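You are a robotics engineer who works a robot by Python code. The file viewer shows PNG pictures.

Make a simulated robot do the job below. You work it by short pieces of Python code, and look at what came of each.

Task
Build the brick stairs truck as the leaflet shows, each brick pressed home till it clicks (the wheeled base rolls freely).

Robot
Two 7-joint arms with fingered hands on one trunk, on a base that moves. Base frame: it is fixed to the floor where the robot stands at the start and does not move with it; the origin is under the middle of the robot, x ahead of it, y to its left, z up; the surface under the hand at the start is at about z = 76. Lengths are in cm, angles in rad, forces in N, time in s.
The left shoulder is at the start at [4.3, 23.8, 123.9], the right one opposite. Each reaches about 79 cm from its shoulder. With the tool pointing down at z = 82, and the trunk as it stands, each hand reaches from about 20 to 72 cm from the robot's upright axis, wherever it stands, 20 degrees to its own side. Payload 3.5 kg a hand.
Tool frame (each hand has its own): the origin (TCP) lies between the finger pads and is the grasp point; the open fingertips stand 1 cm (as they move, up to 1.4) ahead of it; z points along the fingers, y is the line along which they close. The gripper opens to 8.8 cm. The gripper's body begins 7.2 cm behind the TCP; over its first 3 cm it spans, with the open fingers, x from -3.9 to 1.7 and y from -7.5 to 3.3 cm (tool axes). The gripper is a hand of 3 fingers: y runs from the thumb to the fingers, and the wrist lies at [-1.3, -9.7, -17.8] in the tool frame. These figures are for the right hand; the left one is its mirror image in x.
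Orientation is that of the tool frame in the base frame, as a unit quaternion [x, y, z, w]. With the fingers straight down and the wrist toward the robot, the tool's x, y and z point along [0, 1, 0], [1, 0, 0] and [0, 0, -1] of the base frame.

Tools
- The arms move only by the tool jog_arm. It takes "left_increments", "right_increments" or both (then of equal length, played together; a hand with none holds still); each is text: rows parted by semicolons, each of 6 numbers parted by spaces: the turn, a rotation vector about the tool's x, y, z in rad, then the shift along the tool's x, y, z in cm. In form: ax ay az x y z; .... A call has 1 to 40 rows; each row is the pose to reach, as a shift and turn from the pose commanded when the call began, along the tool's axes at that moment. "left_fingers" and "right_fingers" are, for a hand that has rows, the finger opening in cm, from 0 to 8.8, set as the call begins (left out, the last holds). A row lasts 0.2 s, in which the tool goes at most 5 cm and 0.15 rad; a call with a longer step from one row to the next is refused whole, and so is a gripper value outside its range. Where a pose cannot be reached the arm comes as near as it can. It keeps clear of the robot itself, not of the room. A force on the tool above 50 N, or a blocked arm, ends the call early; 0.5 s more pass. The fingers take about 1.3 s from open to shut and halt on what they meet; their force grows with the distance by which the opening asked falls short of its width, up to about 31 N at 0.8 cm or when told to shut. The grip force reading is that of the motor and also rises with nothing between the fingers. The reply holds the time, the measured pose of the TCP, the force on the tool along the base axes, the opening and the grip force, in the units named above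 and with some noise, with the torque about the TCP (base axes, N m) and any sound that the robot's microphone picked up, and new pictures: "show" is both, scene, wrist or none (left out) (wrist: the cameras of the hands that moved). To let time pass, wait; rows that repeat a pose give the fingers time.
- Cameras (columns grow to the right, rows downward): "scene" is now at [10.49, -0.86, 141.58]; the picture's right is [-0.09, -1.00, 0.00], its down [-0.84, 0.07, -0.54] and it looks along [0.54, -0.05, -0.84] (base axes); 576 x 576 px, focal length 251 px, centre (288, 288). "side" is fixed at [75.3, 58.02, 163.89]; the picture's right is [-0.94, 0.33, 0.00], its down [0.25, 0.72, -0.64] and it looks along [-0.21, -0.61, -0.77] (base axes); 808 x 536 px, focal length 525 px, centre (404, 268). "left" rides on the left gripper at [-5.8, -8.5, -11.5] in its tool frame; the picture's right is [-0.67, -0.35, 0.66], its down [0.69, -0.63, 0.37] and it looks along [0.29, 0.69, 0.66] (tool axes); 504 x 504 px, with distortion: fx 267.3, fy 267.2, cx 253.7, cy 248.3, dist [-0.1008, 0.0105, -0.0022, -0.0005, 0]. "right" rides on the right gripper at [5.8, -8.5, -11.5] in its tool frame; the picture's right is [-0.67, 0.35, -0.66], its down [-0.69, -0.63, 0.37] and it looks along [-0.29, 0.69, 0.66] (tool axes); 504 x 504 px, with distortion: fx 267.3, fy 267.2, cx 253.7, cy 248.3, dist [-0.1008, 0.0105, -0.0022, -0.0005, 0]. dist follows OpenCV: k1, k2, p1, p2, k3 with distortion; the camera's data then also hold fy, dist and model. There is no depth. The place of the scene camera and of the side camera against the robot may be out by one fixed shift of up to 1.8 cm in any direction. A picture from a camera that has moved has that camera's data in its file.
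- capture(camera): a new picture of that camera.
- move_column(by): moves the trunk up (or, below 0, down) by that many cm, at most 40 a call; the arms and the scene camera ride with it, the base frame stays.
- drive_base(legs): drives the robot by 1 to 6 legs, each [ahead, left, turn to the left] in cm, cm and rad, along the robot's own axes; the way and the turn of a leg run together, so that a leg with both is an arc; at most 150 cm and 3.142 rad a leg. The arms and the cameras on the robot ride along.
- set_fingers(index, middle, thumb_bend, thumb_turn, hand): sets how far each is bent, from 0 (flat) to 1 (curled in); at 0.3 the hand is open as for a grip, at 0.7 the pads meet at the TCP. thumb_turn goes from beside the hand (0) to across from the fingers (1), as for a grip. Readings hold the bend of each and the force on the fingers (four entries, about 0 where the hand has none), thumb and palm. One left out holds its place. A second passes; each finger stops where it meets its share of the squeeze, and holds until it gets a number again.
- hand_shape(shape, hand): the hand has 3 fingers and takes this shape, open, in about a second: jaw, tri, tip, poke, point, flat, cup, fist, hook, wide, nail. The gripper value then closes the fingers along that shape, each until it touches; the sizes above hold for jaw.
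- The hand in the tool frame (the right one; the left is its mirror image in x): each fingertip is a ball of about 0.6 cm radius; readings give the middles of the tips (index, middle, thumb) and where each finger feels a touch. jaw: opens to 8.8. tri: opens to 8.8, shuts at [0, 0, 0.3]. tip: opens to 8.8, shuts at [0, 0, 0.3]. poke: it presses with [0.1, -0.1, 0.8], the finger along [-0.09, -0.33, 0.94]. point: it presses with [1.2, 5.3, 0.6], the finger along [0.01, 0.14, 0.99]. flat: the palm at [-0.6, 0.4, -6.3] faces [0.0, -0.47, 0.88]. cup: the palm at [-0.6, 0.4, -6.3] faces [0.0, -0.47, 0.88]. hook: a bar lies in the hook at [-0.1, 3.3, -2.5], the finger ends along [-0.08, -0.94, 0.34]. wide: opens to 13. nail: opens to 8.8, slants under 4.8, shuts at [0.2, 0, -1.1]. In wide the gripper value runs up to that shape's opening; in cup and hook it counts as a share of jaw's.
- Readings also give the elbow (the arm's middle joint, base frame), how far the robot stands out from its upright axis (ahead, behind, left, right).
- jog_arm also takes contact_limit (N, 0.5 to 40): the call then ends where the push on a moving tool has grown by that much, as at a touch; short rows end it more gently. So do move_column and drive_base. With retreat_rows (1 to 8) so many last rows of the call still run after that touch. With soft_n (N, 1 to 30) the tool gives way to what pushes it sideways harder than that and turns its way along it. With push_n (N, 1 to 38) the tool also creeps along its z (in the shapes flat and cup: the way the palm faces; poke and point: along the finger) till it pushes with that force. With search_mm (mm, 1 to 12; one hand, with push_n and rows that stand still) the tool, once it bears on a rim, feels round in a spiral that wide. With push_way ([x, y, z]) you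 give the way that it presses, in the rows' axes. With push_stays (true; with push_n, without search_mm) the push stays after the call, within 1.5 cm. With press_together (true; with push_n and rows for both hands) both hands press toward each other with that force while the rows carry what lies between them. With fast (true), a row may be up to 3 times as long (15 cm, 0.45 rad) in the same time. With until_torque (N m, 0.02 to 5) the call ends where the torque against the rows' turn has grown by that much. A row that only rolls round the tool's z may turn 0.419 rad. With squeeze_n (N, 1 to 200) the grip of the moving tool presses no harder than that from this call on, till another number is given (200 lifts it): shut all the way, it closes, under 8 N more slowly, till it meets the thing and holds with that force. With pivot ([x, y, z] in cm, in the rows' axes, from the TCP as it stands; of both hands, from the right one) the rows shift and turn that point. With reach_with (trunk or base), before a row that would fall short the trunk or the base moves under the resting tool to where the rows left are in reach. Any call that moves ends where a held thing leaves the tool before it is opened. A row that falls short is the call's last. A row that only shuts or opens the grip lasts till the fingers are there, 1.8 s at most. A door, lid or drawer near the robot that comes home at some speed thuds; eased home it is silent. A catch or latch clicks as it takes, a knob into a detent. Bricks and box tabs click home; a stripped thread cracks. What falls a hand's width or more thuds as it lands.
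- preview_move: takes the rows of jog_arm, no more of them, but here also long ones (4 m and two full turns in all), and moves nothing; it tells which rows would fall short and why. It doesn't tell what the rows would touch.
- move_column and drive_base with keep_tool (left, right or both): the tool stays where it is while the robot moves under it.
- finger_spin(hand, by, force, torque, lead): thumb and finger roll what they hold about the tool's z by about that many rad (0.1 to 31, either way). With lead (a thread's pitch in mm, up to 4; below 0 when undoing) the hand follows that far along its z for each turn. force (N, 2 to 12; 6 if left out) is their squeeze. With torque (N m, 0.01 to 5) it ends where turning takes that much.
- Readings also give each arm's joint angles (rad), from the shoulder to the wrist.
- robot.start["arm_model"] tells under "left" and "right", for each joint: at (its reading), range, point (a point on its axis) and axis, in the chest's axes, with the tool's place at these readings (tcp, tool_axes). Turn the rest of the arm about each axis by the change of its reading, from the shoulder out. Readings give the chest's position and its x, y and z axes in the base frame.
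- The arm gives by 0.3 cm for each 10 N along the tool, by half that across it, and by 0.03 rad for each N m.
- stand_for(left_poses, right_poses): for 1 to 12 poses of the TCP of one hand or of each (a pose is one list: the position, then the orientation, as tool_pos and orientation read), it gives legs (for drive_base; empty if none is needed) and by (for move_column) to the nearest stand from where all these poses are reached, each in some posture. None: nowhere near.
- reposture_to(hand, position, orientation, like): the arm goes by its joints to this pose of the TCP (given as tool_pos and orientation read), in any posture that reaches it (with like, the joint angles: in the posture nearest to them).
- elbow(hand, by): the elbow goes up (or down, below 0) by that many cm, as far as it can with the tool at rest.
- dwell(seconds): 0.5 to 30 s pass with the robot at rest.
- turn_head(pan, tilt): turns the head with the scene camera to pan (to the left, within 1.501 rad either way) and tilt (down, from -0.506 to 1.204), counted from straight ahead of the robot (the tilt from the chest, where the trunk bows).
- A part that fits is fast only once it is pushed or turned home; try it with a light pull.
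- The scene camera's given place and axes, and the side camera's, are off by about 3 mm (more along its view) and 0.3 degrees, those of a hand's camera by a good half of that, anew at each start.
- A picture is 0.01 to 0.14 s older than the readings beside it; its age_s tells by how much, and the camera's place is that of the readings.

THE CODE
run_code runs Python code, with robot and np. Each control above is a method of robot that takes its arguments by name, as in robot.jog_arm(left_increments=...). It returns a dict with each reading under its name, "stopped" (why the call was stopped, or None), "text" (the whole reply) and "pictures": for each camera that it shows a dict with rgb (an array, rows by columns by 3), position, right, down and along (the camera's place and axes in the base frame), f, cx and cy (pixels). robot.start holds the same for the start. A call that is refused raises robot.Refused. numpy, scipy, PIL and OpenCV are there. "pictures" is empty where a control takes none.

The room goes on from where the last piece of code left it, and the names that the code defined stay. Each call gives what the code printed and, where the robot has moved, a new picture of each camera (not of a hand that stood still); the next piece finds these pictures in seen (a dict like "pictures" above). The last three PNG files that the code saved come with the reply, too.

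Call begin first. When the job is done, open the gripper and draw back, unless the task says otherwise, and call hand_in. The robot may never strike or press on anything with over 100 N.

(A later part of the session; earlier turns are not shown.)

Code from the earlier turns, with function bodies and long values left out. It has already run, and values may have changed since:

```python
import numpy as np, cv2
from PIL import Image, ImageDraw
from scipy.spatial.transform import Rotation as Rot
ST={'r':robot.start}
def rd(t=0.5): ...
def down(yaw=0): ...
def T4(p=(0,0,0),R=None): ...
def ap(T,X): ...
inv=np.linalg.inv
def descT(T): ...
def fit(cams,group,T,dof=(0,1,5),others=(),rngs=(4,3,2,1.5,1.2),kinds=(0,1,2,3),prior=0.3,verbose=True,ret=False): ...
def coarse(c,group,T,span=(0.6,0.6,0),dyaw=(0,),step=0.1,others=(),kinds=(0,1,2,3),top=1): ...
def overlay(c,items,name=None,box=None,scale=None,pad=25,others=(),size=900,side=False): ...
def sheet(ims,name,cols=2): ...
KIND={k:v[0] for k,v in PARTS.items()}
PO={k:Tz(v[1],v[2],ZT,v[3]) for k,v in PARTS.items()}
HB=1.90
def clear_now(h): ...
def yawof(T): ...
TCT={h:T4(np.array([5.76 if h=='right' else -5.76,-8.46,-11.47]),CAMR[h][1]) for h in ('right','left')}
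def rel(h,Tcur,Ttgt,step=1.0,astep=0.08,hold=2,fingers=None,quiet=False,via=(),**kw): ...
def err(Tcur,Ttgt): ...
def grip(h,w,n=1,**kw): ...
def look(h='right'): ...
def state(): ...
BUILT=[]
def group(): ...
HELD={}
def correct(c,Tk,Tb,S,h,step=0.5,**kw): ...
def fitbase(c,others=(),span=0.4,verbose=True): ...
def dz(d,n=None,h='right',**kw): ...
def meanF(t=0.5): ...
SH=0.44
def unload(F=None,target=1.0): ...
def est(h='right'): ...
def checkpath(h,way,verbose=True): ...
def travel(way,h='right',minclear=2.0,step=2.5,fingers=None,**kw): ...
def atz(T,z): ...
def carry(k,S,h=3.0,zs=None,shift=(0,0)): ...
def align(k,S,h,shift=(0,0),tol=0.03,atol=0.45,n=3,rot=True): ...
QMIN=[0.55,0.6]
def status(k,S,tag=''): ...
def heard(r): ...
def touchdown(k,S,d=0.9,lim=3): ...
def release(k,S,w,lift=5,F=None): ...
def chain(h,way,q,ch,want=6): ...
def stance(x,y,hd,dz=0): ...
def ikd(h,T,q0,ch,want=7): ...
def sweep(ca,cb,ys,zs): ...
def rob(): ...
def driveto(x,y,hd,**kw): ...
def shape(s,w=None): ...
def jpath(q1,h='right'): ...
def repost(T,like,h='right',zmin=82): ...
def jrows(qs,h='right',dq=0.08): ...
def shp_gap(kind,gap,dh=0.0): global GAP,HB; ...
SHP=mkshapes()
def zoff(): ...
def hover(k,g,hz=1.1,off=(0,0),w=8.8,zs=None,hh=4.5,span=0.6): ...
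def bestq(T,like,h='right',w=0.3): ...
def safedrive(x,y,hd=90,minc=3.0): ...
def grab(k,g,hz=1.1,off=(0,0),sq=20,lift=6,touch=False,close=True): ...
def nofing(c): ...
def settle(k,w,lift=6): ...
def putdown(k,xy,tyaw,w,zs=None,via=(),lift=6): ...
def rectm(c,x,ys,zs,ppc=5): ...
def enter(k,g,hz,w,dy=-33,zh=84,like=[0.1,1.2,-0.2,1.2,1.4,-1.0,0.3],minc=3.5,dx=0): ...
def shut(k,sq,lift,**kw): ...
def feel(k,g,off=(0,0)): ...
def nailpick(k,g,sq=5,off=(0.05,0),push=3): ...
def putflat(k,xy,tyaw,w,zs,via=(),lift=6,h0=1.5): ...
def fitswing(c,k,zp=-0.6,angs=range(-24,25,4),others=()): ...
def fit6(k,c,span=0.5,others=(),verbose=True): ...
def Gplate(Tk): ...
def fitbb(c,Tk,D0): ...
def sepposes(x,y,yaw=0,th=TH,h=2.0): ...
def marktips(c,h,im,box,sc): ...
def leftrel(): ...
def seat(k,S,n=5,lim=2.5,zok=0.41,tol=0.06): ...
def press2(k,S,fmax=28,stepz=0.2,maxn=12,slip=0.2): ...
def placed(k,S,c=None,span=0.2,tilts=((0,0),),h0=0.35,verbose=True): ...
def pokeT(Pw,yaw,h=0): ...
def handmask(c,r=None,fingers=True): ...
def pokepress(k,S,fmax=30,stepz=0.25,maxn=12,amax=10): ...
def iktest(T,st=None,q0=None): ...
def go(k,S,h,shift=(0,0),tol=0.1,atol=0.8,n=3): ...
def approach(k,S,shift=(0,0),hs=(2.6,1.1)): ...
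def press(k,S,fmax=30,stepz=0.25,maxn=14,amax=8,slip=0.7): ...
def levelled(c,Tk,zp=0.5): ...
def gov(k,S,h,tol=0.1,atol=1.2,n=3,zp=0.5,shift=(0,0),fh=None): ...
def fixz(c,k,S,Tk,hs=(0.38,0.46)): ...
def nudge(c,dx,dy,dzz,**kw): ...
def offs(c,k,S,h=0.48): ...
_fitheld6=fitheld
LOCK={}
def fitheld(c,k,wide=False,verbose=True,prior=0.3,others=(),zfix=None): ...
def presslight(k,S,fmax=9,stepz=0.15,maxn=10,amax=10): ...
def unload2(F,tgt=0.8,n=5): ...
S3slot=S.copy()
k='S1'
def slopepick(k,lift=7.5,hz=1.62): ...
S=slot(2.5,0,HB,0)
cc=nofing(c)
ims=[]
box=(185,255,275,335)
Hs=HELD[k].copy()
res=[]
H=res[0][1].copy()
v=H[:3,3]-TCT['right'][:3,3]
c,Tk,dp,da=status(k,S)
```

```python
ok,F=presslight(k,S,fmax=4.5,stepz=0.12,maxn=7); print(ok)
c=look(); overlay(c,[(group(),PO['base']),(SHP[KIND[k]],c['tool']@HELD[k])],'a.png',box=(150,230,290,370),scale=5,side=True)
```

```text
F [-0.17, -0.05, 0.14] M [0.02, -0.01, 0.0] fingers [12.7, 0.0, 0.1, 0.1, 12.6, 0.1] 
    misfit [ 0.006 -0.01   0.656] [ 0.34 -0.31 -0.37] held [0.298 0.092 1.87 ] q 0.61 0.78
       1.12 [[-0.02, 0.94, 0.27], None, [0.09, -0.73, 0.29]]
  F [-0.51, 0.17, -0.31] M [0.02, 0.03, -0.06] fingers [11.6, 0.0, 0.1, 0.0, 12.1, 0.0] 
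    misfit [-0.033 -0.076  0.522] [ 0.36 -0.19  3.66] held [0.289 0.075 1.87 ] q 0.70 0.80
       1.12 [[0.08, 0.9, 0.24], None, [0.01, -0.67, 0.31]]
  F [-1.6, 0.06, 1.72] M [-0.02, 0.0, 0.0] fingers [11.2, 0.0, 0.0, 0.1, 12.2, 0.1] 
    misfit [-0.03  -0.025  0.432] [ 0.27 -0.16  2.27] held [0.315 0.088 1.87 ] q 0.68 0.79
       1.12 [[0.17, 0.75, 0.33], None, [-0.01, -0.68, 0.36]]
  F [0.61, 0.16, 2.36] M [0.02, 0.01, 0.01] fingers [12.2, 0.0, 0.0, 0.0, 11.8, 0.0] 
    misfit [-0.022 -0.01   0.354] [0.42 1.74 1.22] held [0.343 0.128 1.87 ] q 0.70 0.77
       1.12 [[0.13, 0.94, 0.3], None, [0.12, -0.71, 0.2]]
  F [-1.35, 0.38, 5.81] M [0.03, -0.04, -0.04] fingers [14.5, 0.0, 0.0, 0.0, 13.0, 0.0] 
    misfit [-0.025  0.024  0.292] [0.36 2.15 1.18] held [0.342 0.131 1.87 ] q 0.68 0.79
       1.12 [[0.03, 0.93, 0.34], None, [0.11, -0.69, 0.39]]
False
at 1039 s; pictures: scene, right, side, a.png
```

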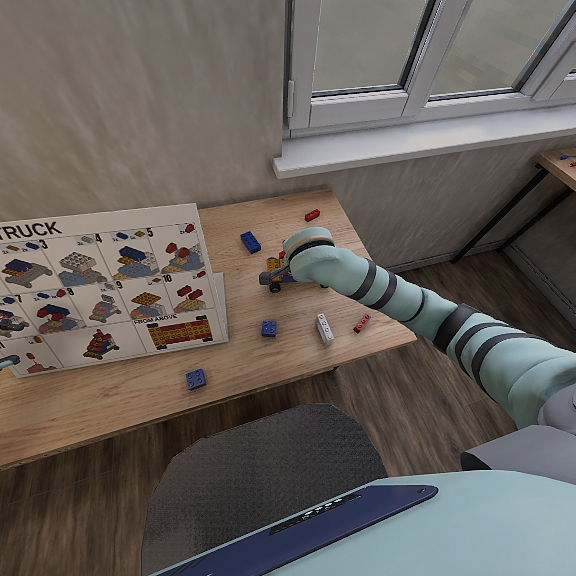

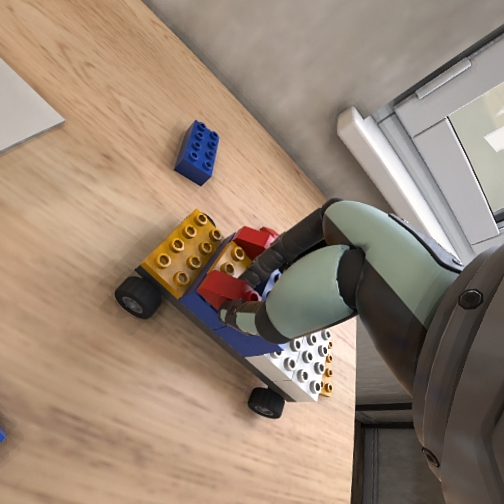

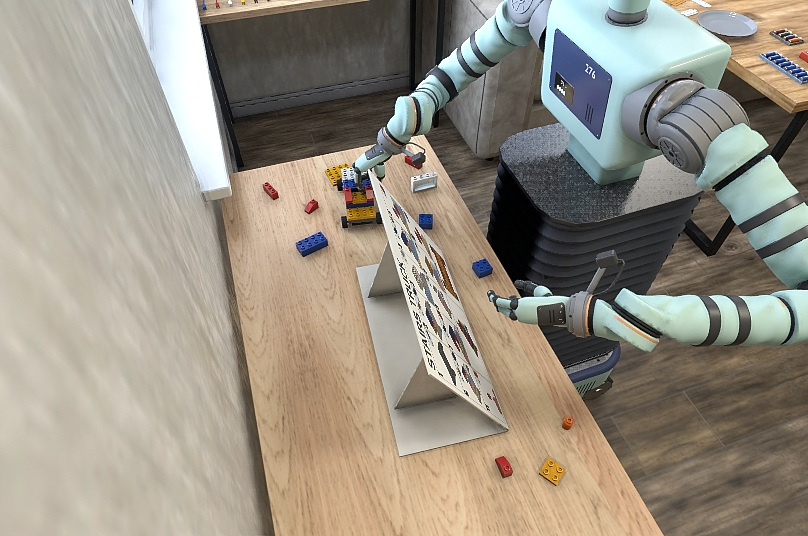

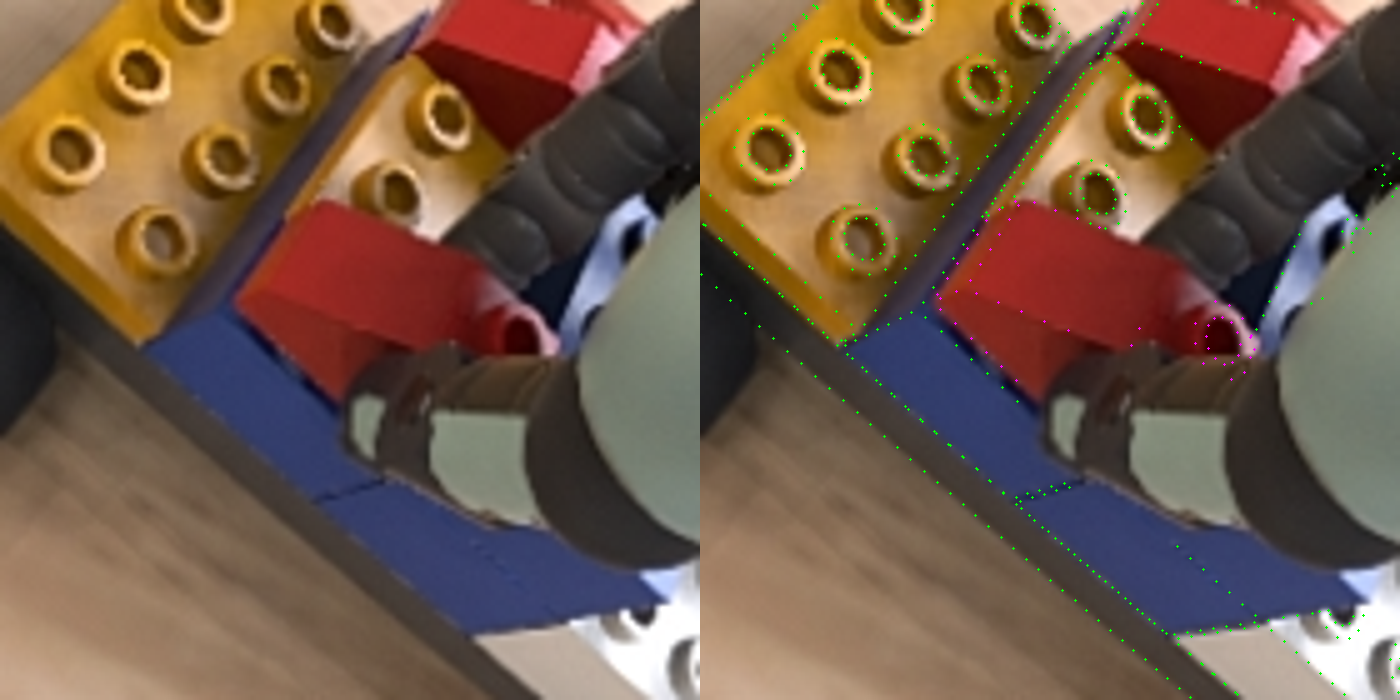

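```python
ok,F=presslight(k,S,fmax=10,stepz=0.12,maxn=3); print(ok)
S1slot=S.copy(); S1ok=ok
F=unload2(F,tgt=2.0)
grip('right',2.1,2); r=rd(0.5); print(r['right_finger forces'],r['right_width'])
dz(-3.5,7)
c,T,dp,da=placed(k,S,h0=0.0 if ok else 0.25)
overlay(c,[(group(),PO['base']),(SHP[KIND[k]],T)],'a.png',box=(140,220,290,370),scale=4.6,side=True)
```

```text
F [-1.24, 0.26, 6.05] M [-0.02, -0.03, -0.06] fingers [15.6, 0.0, 0.0, 0.1, 13.1, 0.0] 
    misfit [-0.035  0.024  0.262] [0.4  3.14 1.73] held [0.354 0.14  1.87 ] q 0.65 0.78
       1.13 [[0.03, 0.96, 0.37], None, [0.07, -0.65, 0.37]]
  F [-0.75, 0.24, 7.84] M [0.01, -0.03, 0.05] fingers [19.7, 0.1, 0.1, 0.1, 13.2, 0.0] 
    misfit [-0.021 -0.025  0.211] [0.61 0.85 0.2 ] held [0.286 0.112 1.874] q 0.61 0.77
       1.03 [[-0.13, 0.94, 0.4], None, [0.08, -0.68, 0.32]]
  F [-0.76, -0.05, 10.31] M [-0.02, -0.12, -0.02] fingers [22.2, 0.0, 0.0, 0.1, 12.9, 0.1] 
    misfit [-0.023 -0.03   0.152] [0.64 0.88 0.22] held [0.289 0.121 1.874] q 0.56 0.78
       1.02 [[-0.1, 0.93, 0.53], None, [0.09, -0.76, 0.3]]
False
  F [-0.42, -0.19, 2.52] M [-0.02, -0.03, 0.0] fingers [17.1, 0.0, 0.0, 0.1, 11.9, 0.1] 
  F [-1.81, 0.15, 1.49] M [-0.03, -0.03, -0.02] fingers [16.1, 0.0, 0.1, 0.0, 12.4, 0.0] 
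[4.3, 0.1, 0.1, 0.0, 0.0, 0.0] 2.23
  placed S1 [-0.04  -0.083  0.336] [ 7.13 -1.23 -0.39] q 0.78 0.80
at 1050 s; pictures: scene, right, side, a.png
```

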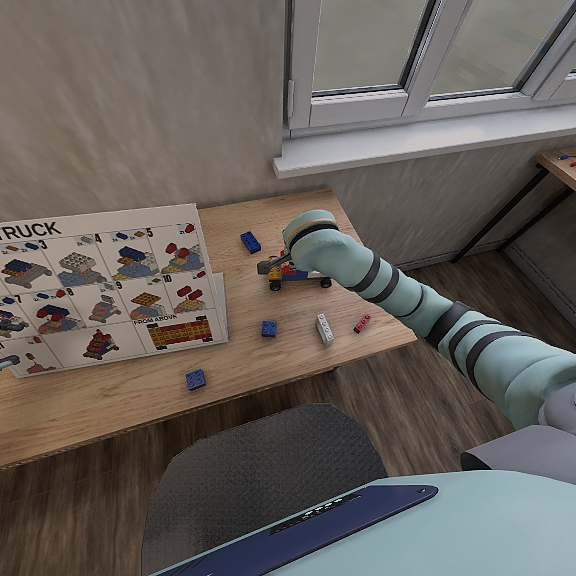

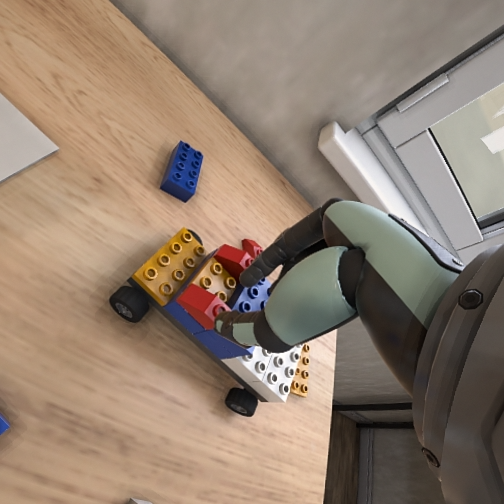

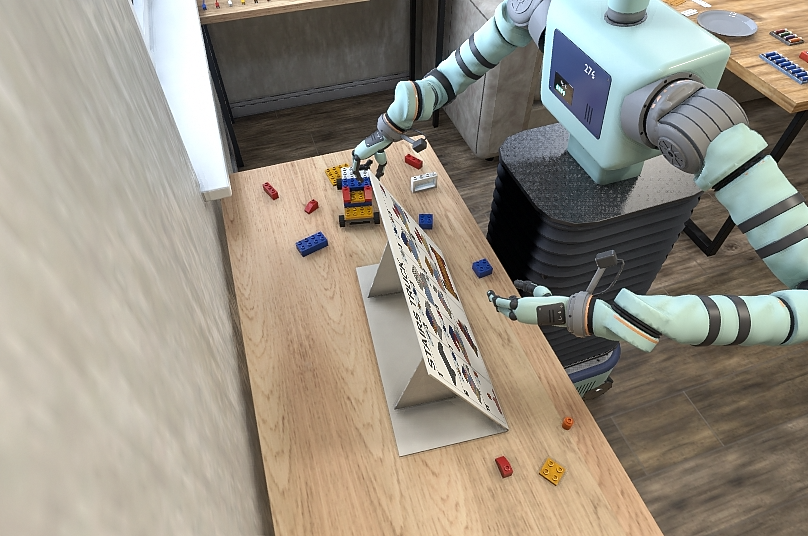

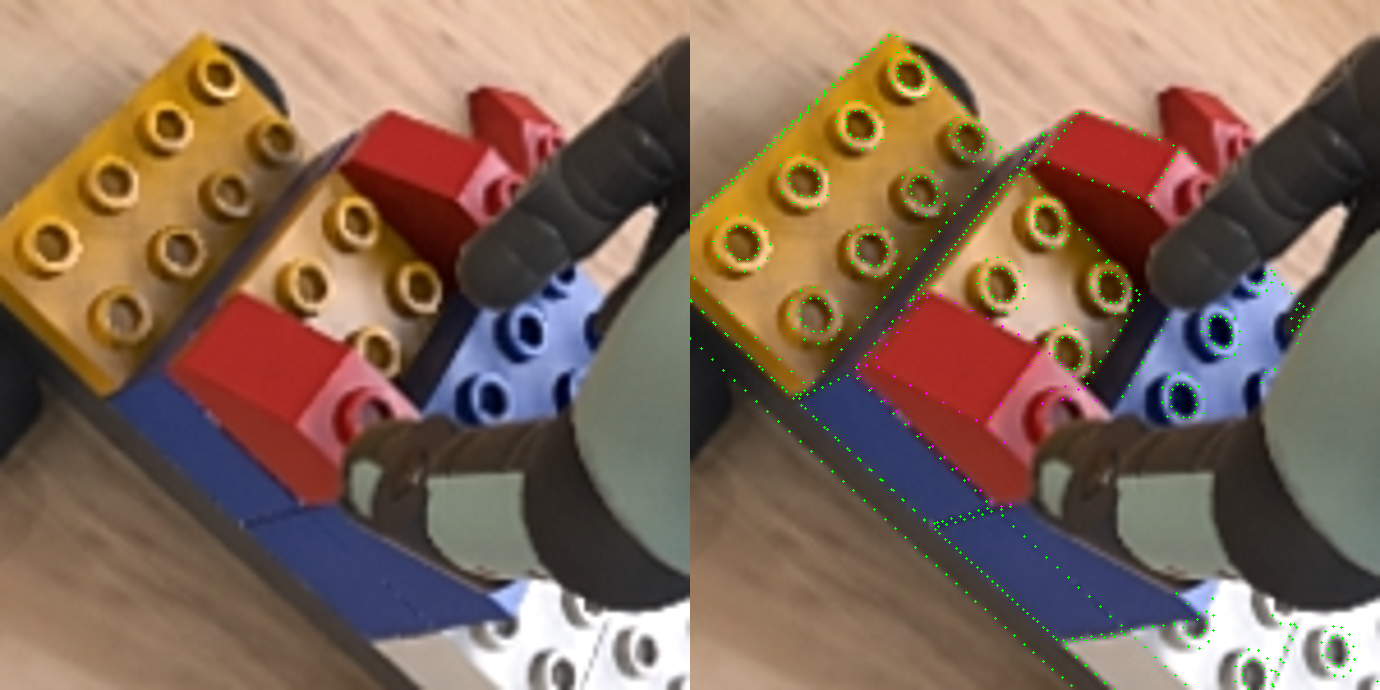

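```python
TS1=inv(PO['base'])@T
BUILT[:]=[b for b in BUILT if b[0]!='S3']; BUILT.append(('S1',TS1))
shape('poke'); PK=np.array([0.1,0.12,0.97])
def pokeover(k,S,pl,h=0.6,yaw=None,h0=0.35,tilts=((0,0),)):
    for hh in (h+1.2,h,h):
        c,T,dp,da=placed(k,S,h0=h0,tilts=tilts)
        yw=yawof(PO['base'])+90 if yaw is None else yaw
        G=pokeT(ap(T,pl),yw,hh); e=err(c['tool'],G)[0]
        if hh==h and np.abs(e).max()<0.08: break
        r=rel('right',c['tool'],G,step=0.6,quiet=True,contact_limit=3,via=[atz(G,max(G[2,3],c['tool'][2,3]-0.3))]); assert not r['stopped']
    c,T,dp,da=placed(k,S,h0=h0,tilts=tilts); print('   tip in part',ap(inv(T)@c['tool'],PK)); return c,T
k='S3'; S=S3slot
c,T=pokeover(k,S,[0.75,0,HB+SH])
overlay(c,[(SHP[KIND[k]],T)],'a.png',box=(150,230,290,370),scale=5,side=True)
```

```text
placed S3 [-0.058 -0.165  0.544] [-0.4  -0.33 -0.1 ] q 0.89 0.79
  placed S3 [-0.048 -0.097  0.483] [-1.63  0.26  0.03] q 0.79 0.77
  placed S3 [-0.061 -0.125  0.533] [-1.54  0.1  -0.19] q 0.83 0.76
  placed S3 [-0.061 -0.122  0.529] [-1.51  0.13 -0.14] q 0.81 0.76
   tip in part [ 0.689 -0.054  2.988]
at 1055 s; pictures: scene, right, side, a.png
```

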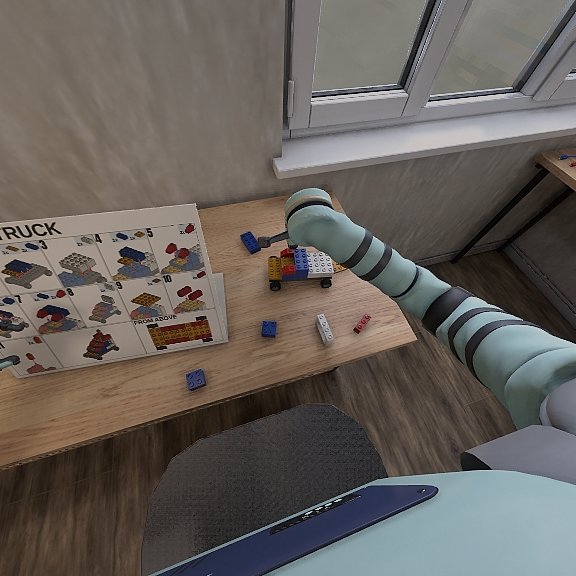

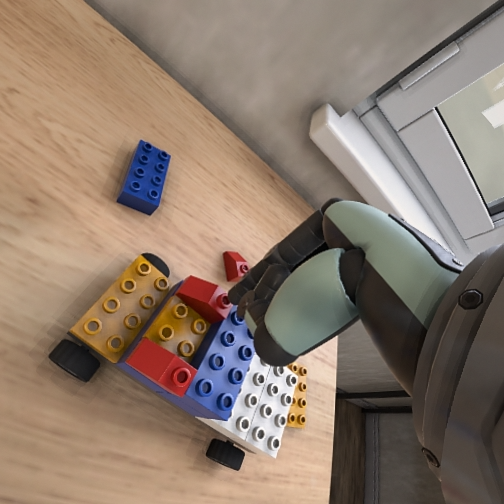

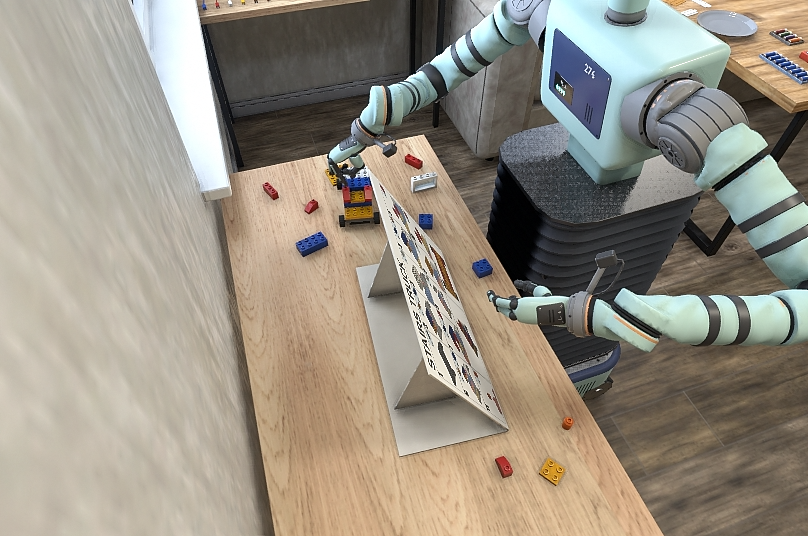

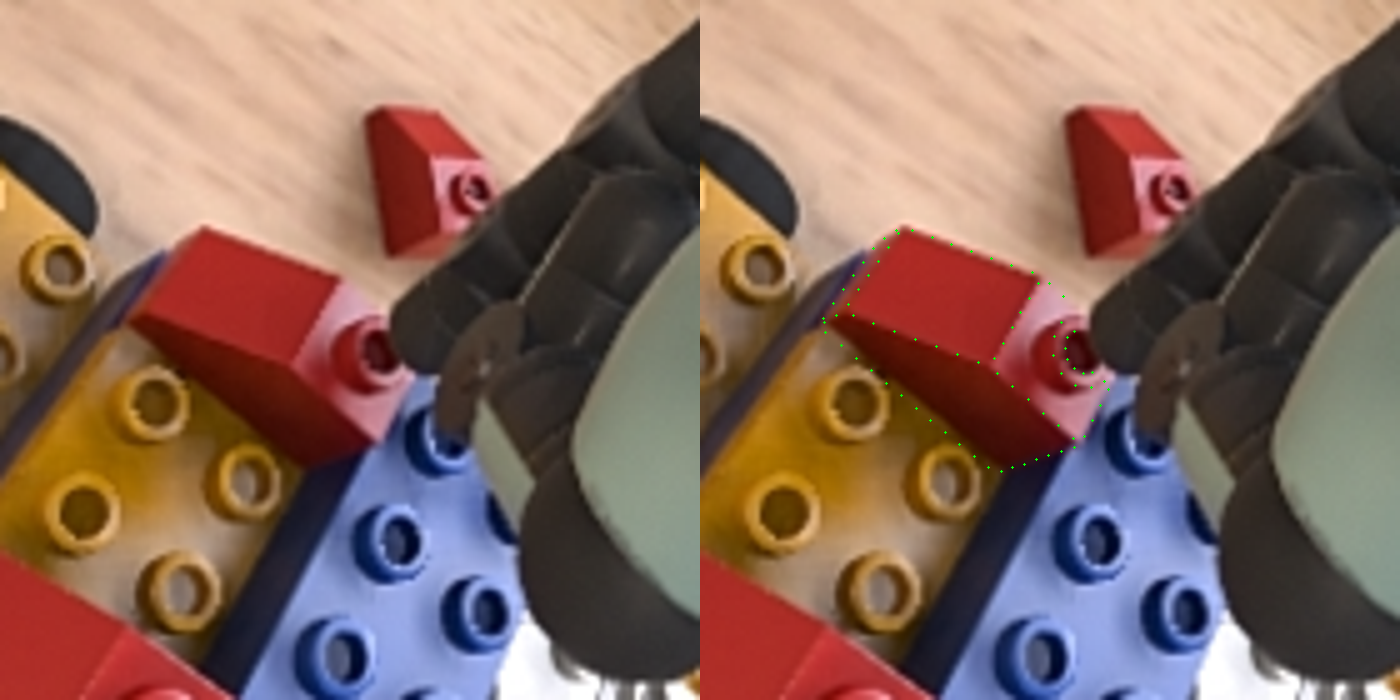

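```python
def tipin(c,S): return ap(inv(PO['base']@S)@c['tool'],PK)
def pokeat(S,pl,h,n=3,tol=0.07):
    for i in range(n):
        c=look(); fitbase(c,verbose=False); t=tipin(c,S); d=np.r_[pl[0]-t[0],pl[1]-t[1],pl[2]+h-t[2]]; print('   tip',t,'q %.2f'%ST['qb'])
        if np.abs(d[:2]).max()<tol and abs(d[2])<0.25: break
        dw=(PO['base']@S)[:3,:3]@d; r=rel('right',c['tool'],T4(dw)@c['tool'],step=0.5,quiet=True,contact_limit=3,via=[T4([dw[0],dw[1],max(dw[2],0)])@c['tool']]); assert not r['stopped']
def pokedown(k,S,fmax=14,stepz=0.18,maxn=10,h0=0.3,qmin=0.55):
    r=dz(1.2,12,contact_limit=2.5); ok=heard(r); F=meanF()
    for i in range(maxn):
        if ok: break
        r=dz(stepz,2); ok|=heard(r); F=meanF(); ok|=heard(ST['r'])
        c,T,dp,da=placed(k,S,h0=0.05 if ok else h0); print('     tip',tipin(c,S),ST['r'].get('right_touch'))
        if F[2]>fmax or ST['qb']<qmin: break
    return ok,F
pokeat(S,[0.76,0,HB+SH+0.37],0.5)
ok,F=pokedown(k,S); print(ok)
c=look(); overlay(c,[(SHP[KIND[k]],PO[k])],'a.png',box=(150,230,290,370),scale=5,side=True)
```

```text
tip [ 0.635 -0.099  3.516] q 0.72
   tip [0.836 0.079 3.172] q 0.69
   tip [ 0.711 -0.062  3.188] q 0.71
  >> ["stopped in row 7 (right hand): the force on the tool changed by as much as was asked; the commanded pose now lies on the row's line, as far along as the tool got"]
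  F [0.0, 0.21, 0.46] M [-0.01, -0.04, 0.01] fingers [0.2, 0.0, 0.0, 0.0, 0.0, 0.0] 
  F [-0.43, -0.14, 3.67] M [0.02, 0.0, 0.03] fingers [3.4, 0.0, 0.0, 0.0, 0.0, 0.0] 
  placed S3 [-0.063 -0.105  0.47 ] [-4.48  1.07 -0.03] q 0.86 0.74
     tip [ 0.655 -0.017  2.806] [[0.37, 0.29, 0.92], None, None]
  F [-0.86, 0.44, 1.06] M [0.0, 0.0, 0.0] fingers [0.8, 0.1, 0.0, 0.0, 0.0, 0.0] 
  placed S3 [-0.058 -0.105  0.403] [-12.72   0.97   0.25] q 0.85 0.69
     tip [ 0.488 -0.057  2.479] [[-0.04, 0.25, 0.73], None, None]
  F [1.31, 0.15, 3.93] M [0.0, 0.0, 0.01] fingers [4.5, 0.0, 0.0, 0.0, 0.0, 0.1] 
  placed S3 [-0.065  0.126  0.325] [ 3.38 -7.71 -3.39] q 0.40 0.75
     tip [ 0.358 -0.042  2.455] [[0.29, 0.35, 0.93], None, None]
  F [-0.56, 0.35, 4.01] M [0.0, -0.02, -0.03] fingers [3.7, 0.1, 0.1, 0.0, 0.0, 0.0] 
  placed S3 [-0.045 -0.082  0.308] [-11.62   0.    -0.56] q 0.91 0.74
     tip [ 0.419 -0.123  2.242] [[0.39, 0.21, 0.83], None, None]
  F [-2.76, 0.49, 8.11] M [0.01, -0.04, -0.03] fingers [11.5, 0.0, 0.0, 0.0, 0.0, 0.0] 
  placed S3 [-0.055 -0.102  0.353] [-12.37  -0.54   0.11] q 0.79 0.74
     tip [ 0.376 -0.198  2.289] [[0.2, 0.32, 0.72], None, None]
  F [-4.48, 1.15, 13.39] M [0.03, -0.05, -0.02] fingers [17.2, 0.0, 0.0, 0.1, 0.0, 0.0] 
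  placed S3 [-0.047 -0.085  0.297] [-12.82  -0.23  -0.38] q 0.86 0.68
     tip [ 0.36  -0.256  2.302] [[0.23, 0.38, 0.65], None, None]
  F [-4.4, 1.46, 17.52] M [0.05, -0.03, -0.01] fingers [19.0, 0.1, 0.0, 0.0, 0.0, 0.1] 
  placed S3 [-0.046 -0.085  0.304] [-12.77  -0.1   -0.03] q 0.85 0.71
     tip [ 0.361 -0.262  2.3  ] [[0.17, 0.32, 0.73], None, None]
False
at 1072 s; pictures: scene, right, side, a.png
```

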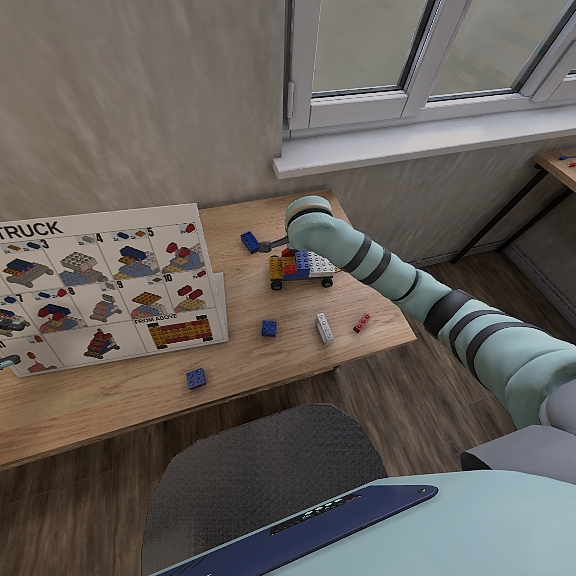

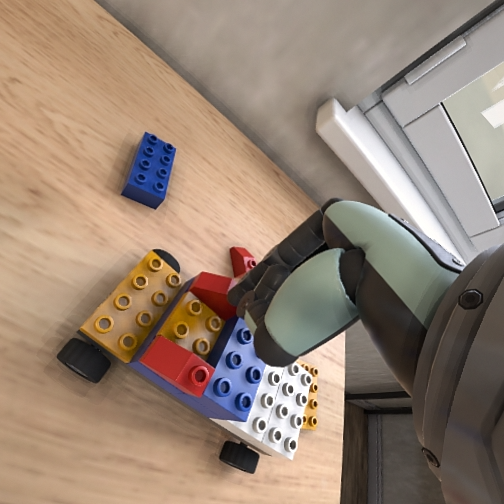

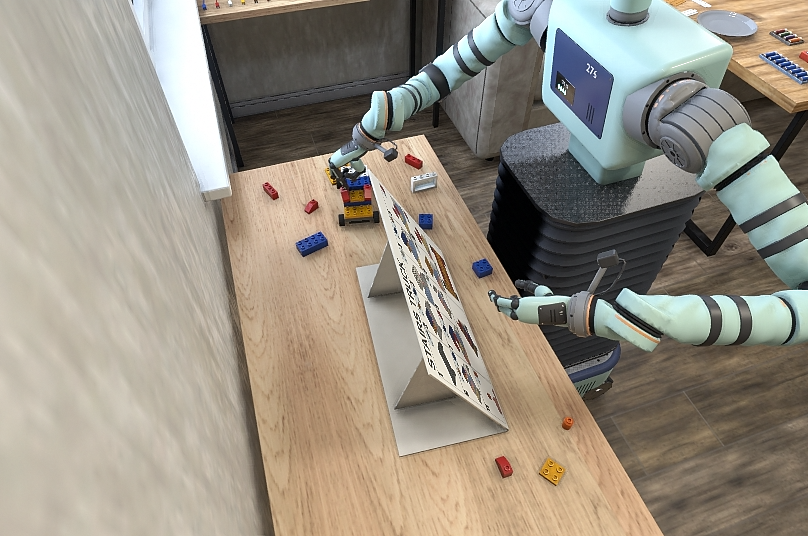

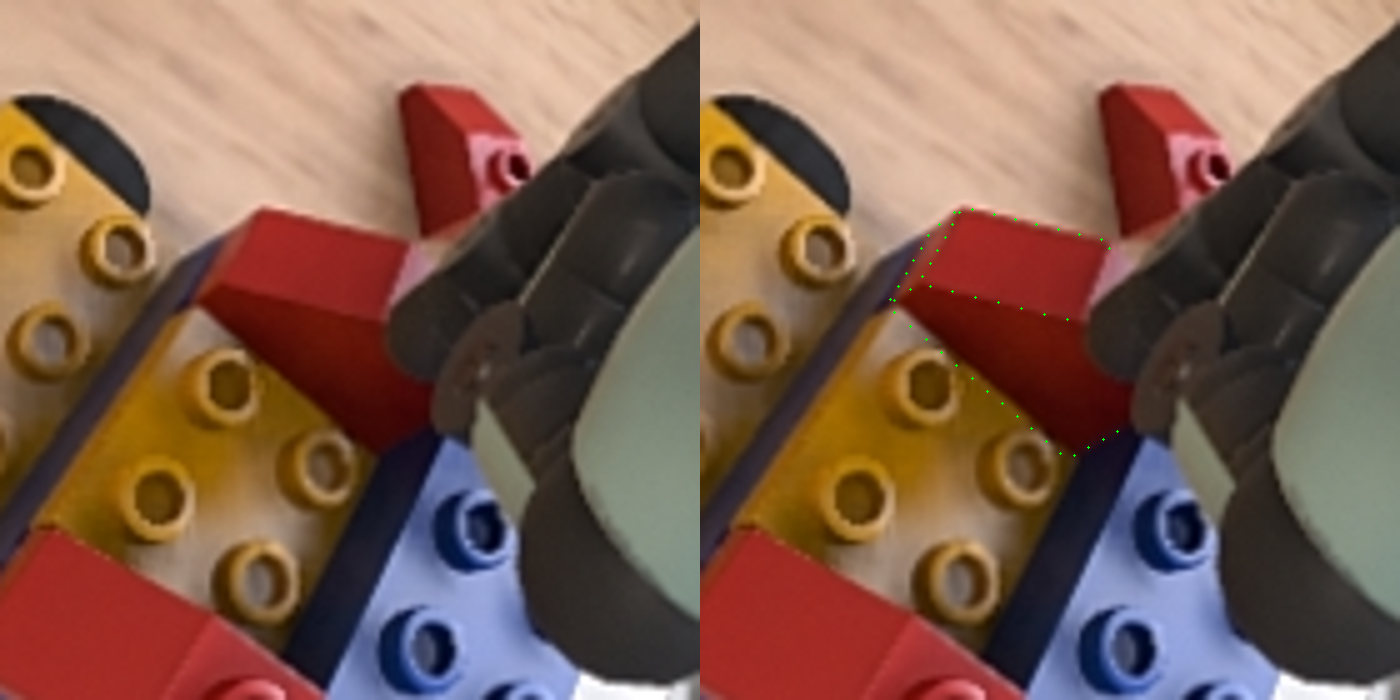

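```python
for i in range(4):
    c=look(); r=nudge(c,0,-0.17,-0.03); ok=heard(r); F=meanF(); ok|=heard(ST['r'])
    c,T,dp,da=placed(k,S,h0=0.05,tilts=[(-12,0),(-6,0),(0,0)]); print('     tip',tipin(c,S),ST['r'].get('right_touch'))
    if ok or abs(da[0])<2 or F[2]<3: break
print(ok); overlay(c,[(SHP[KIND[k]],PO[k])],'a.png',box=(150,230,290,370),scale=5,side=True)
```

```text
F [-5.06, 0.78, 17.85] M [-0.02, -0.05, -0.01] fingers [24.6, 0.0, 0.1, 0.0, 0.1, 0.0] 
  placed S3 [-0.051 -0.086  0.301] [-10.13  -0.43   0.09] q 0.85 0.71
     tip [ 0.313 -0.47   2.272] [[0.02, 0.54, 0.69], None, None]
  F [-4.05, 0.75, 18.01] M [0.03, -0.12, -0.05] fingers [23.9, 0.1, 0.1, 0.1, 0.1, 0.1] 
  placed S3 [-0.057 -0.111  0.316] [-8.84 -0.14  0.41] q 0.79 0.75
     tip [ 0.31  -0.576  2.269] [[0.18, 0.47, 0.69], None, None]
  F [-4.46, 0.98, 17.53] M [0.03, -0.12, -0.03] fingers [25.4, 0.0, 0.1, 0.0, 0.0, 0.0] 
  placed S3 [-0.03  -0.091  0.243] [-4.67 -1.66  0.04] q 0.82 0.75
     tip [ 0.3   -0.793  2.211] [[0.16, 0.63, 0.7], None, None]
  >> ['heard: click']
  F [-5.65, 1.27, 14.87] M [0.02, -0.1, -0.06] fingers [19.0, 0.0, 0.0, 0.0, 0.0, 0.1] 
  placed S3 [-0.034 -0.07   0.147] [ 2.   -2.44 -0.61] q 0.76 0.75
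     tip [ 0.296 -1.016  2.089] [[0.1, 0.61, 0.66], None, None]
True
at 1078 s; pictures: scene, right, side, a.png
```

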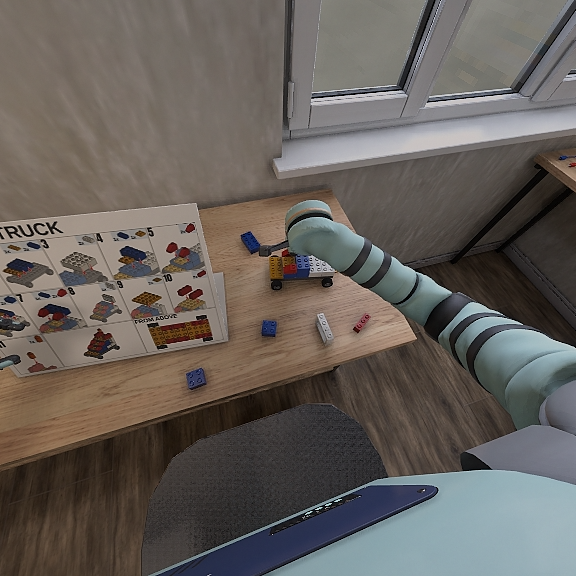

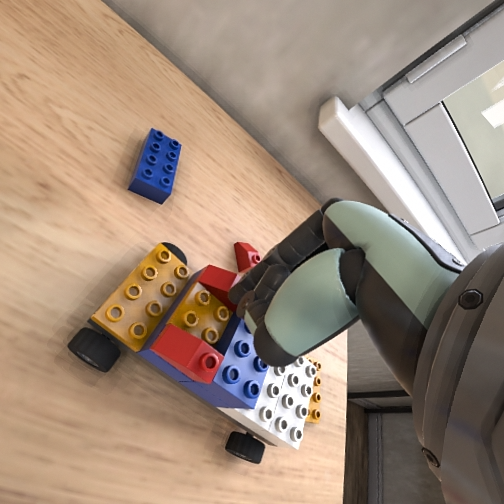

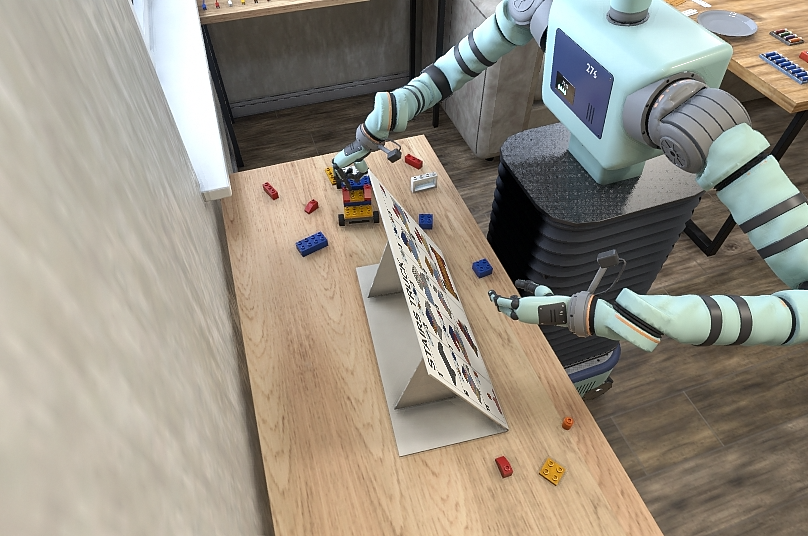

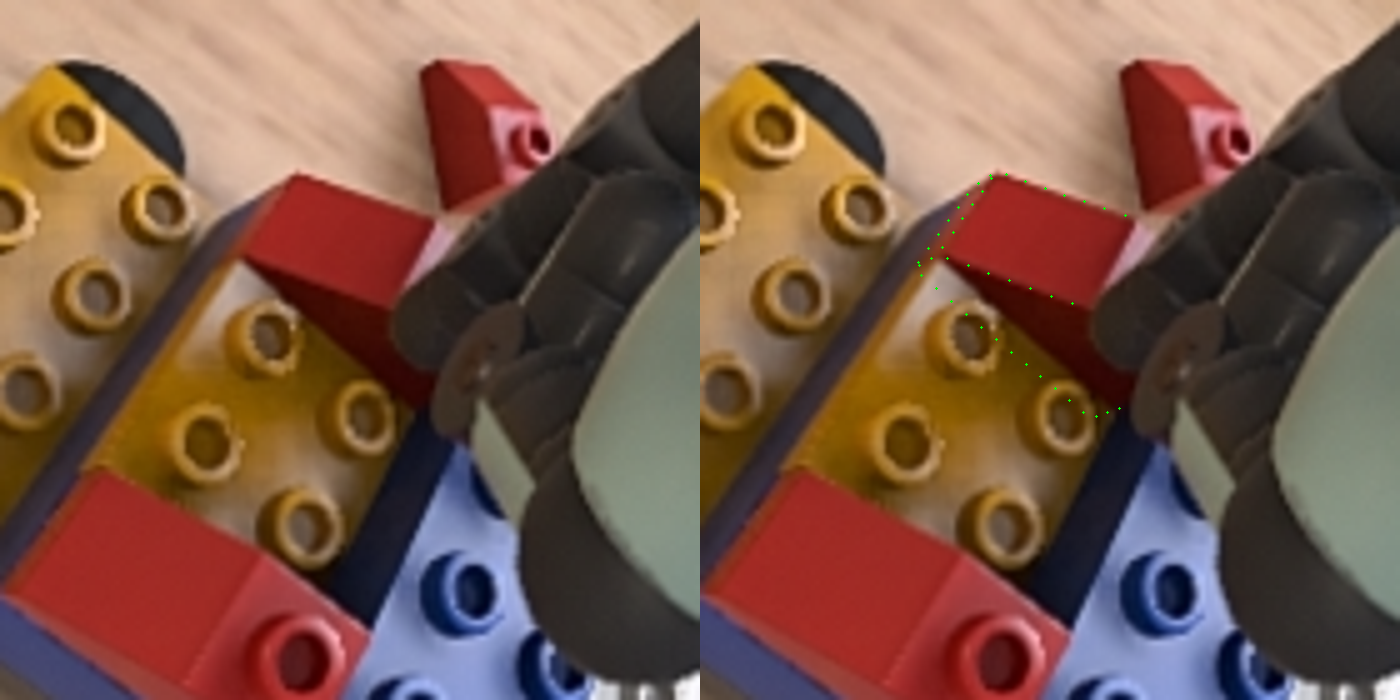

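```python
c=look(); nudge(c,0,-0.1,0.7); F=meanF(); dz(-3,5)
c,T,dp,da=placed(k,S,h0=0.0); BUILT[:]=[b for b in BUILT if b[0]!='S1']+[('S3',S3slot)]
shape('tip',2.6)
k='S1'; S=S1slot
c=look(); fitbase(c); G=PO['base']@S@T4((0.3,0,4.6))@T4(R=down(90))
rel('right',c['tool'],G,step=0.8,quiet=True)
c,T,dp,da=placed(k,S,h0=0.1,tilts=[(7,0),(3,0)])
overlay(c,[(group(),PO['base']),(SHP[KIND[k]],T)],'a.png',box=(140,220,290,370),scale=4.6,side=True)
```

```text
F [-1.89, 0.2, 3.69] M [-0.01, -0.03, -0.01] fingers [5.0, 0.0, 0.0, 0.0, 0.0, 0.1] 
  placed S3 [-0.02  -0.025  0.071] [ 0.74 -0.06  0.9 ] q 0.75 0.78
base p=[ 56.594 -34.03   78.992] yaw=-102.91 pitch=0.00 roll=0.00 q 0.73 moved [-0.01   0.002 -0.001]
  placed S1 [-0.023 -0.036  0.267] [ 6.81 -0.92 -0.39] q 0.73 0.77
at 1086 s; pictures: scene, right, side, a.png
```

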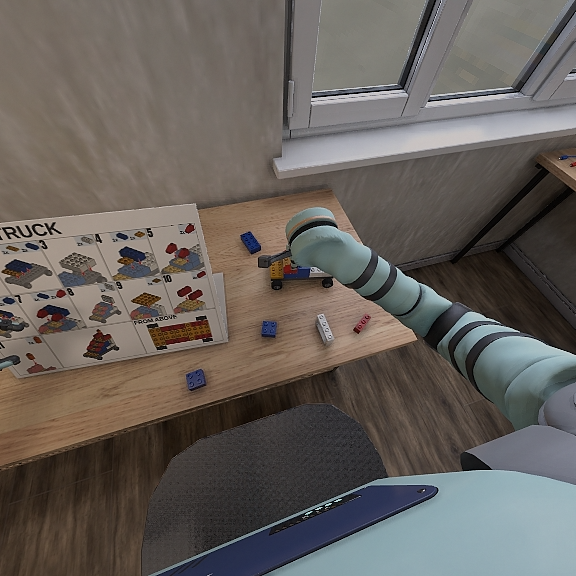

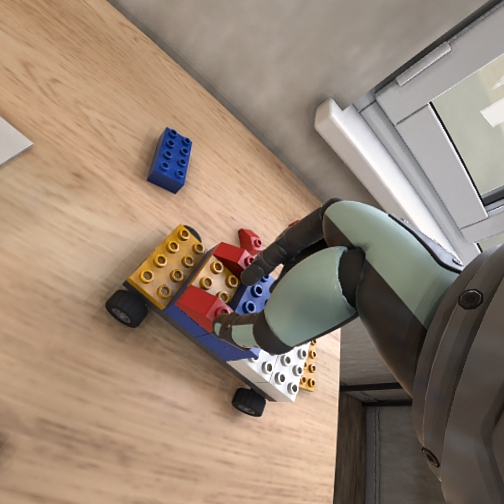

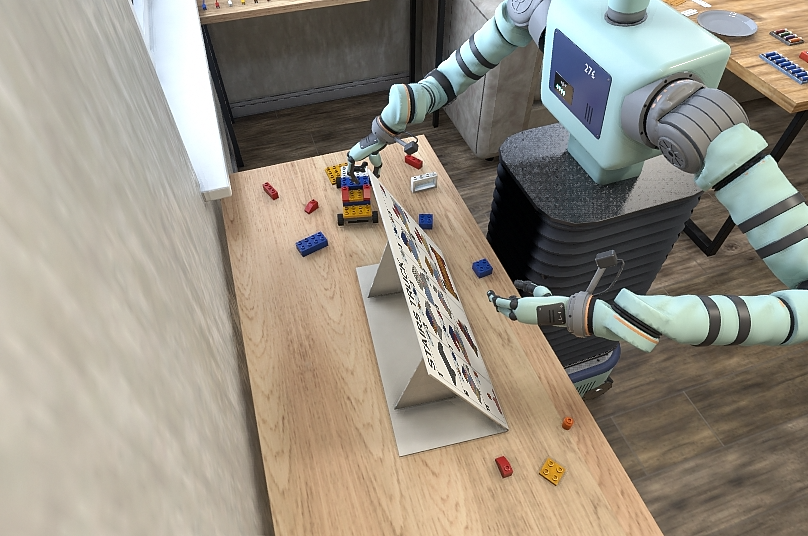

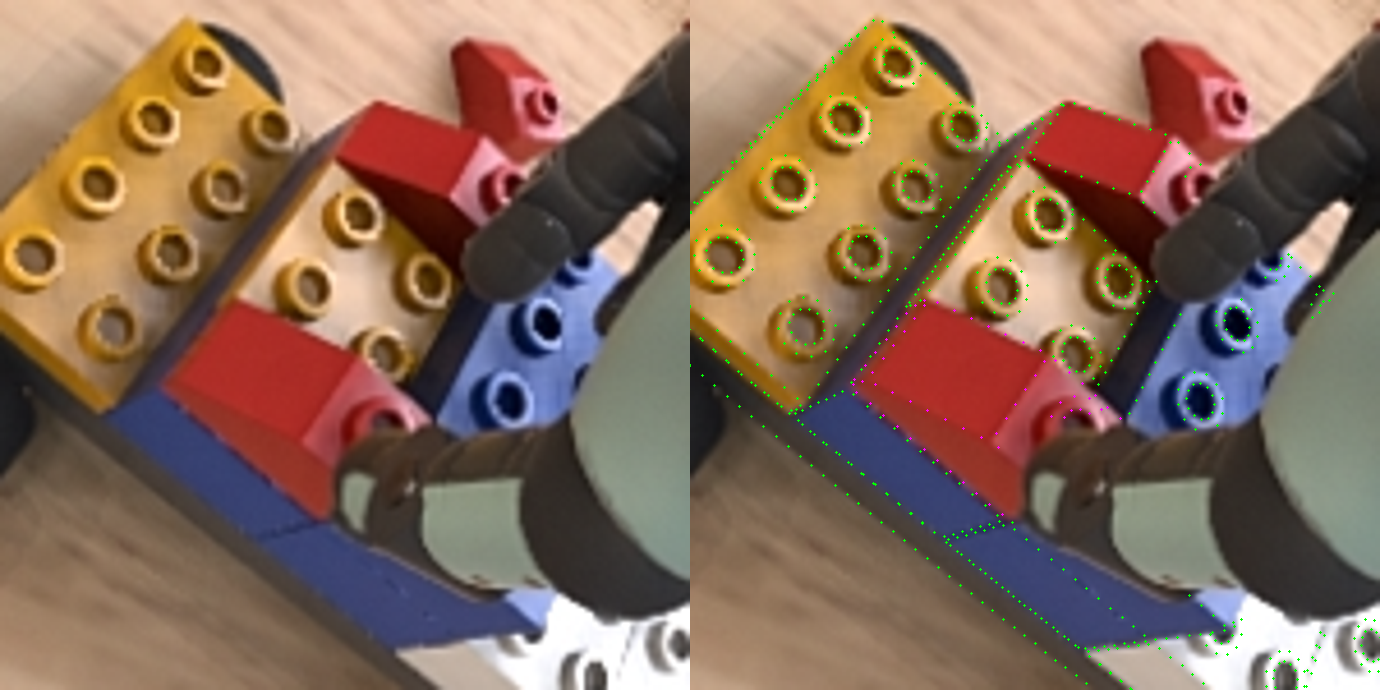

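```python
def toolto(Gl,n=3,tol=0.07,step=0.5,lim=3,atol=1.0):
    for i in range(n):
        c=look(); fitbase(c,verbose=False); assert ST['qb']>0.55
        G=PO['base']@Gl; dp,da=err(c['tool'],G); print('   toolto',dp,da.round(1),'q %.2f'%ST['qb'])
        if np.abs(dp).max()<tol and np.abs(da).max()<atol: return c
        r=rel('right',c['tool'],G,step=step,quiet=True,contact_limit=lim); assert not r['stopped']
    c=look(); fitbase(c,verbose=False); print('   toolto',err(c['tool'],PO['base']@Gl)[0]); return c
Sl=S@T4((0,0,0.22))@T4(R=Rot.from_euler('x',6.8,degrees=True))
Hl=T4((0.35,0,2.05+0.3))@T4(R=down(90))
toolto(Sl@T4((0,0,1.2))@Hl,n=1); c=toolto(Sl@Hl,n=3)
grip('right',0,squeeze_n=9); F=meanF(); print(ST['r']['right_width'],ST['r'].get('right_touch'))
c=look(); fitbase(c); HELD[k]=inv(c['tool'])@PO['base']@Sl; LOCK[k]=(0,1,3,4,5)
c,Tk,dp,da=status(k,S)
overlay(c,[(group(),PO['base']),(SHP[KIND[k]],Tk)],'a.png',box=(150,230,290,370),scale=5,side=True)
```

```text
toolto [-0.495  0.    -0.896] [-1.7 -6.7 -0.4] q 0.75
   toolto [-0.034  0.007 -0.018]
   toolto [ 0.103 -0.023 -1.208] [ 0.  -0.3  0.1] q 0.75
   toolto [ 0.079 -0.016 -0.043] [0.2 0.2 0.1] q 0.70
   toolto [-0.044  0.014 -0.028] [-0.2  0.2  0.1] q 0.71
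  F [-0.35, 0.02, 0.16] M [-0.01, -0.01, -0.01] fingers [8.9, 0.1, 0.0, 0.0, 9.1, 0.1] 
0.89 [[0.0, 0.77, 0.45], None, [0.01, -0.89, 0.34]]
base p=[ 56.552 -33.945  78.906] yaw=-103.27 pitch=0.00 roll=0.00 q 0.71 moved [ 0.044 -0.012 -0.005]
    misfit [-0.016 -0.006  0.212] [ 5.54 -1.21 -0.51] held [ 0.377 -0.009  2.379] q 0.61 0.73
at 1091 s; pictures: scene, right, side, a.png
```

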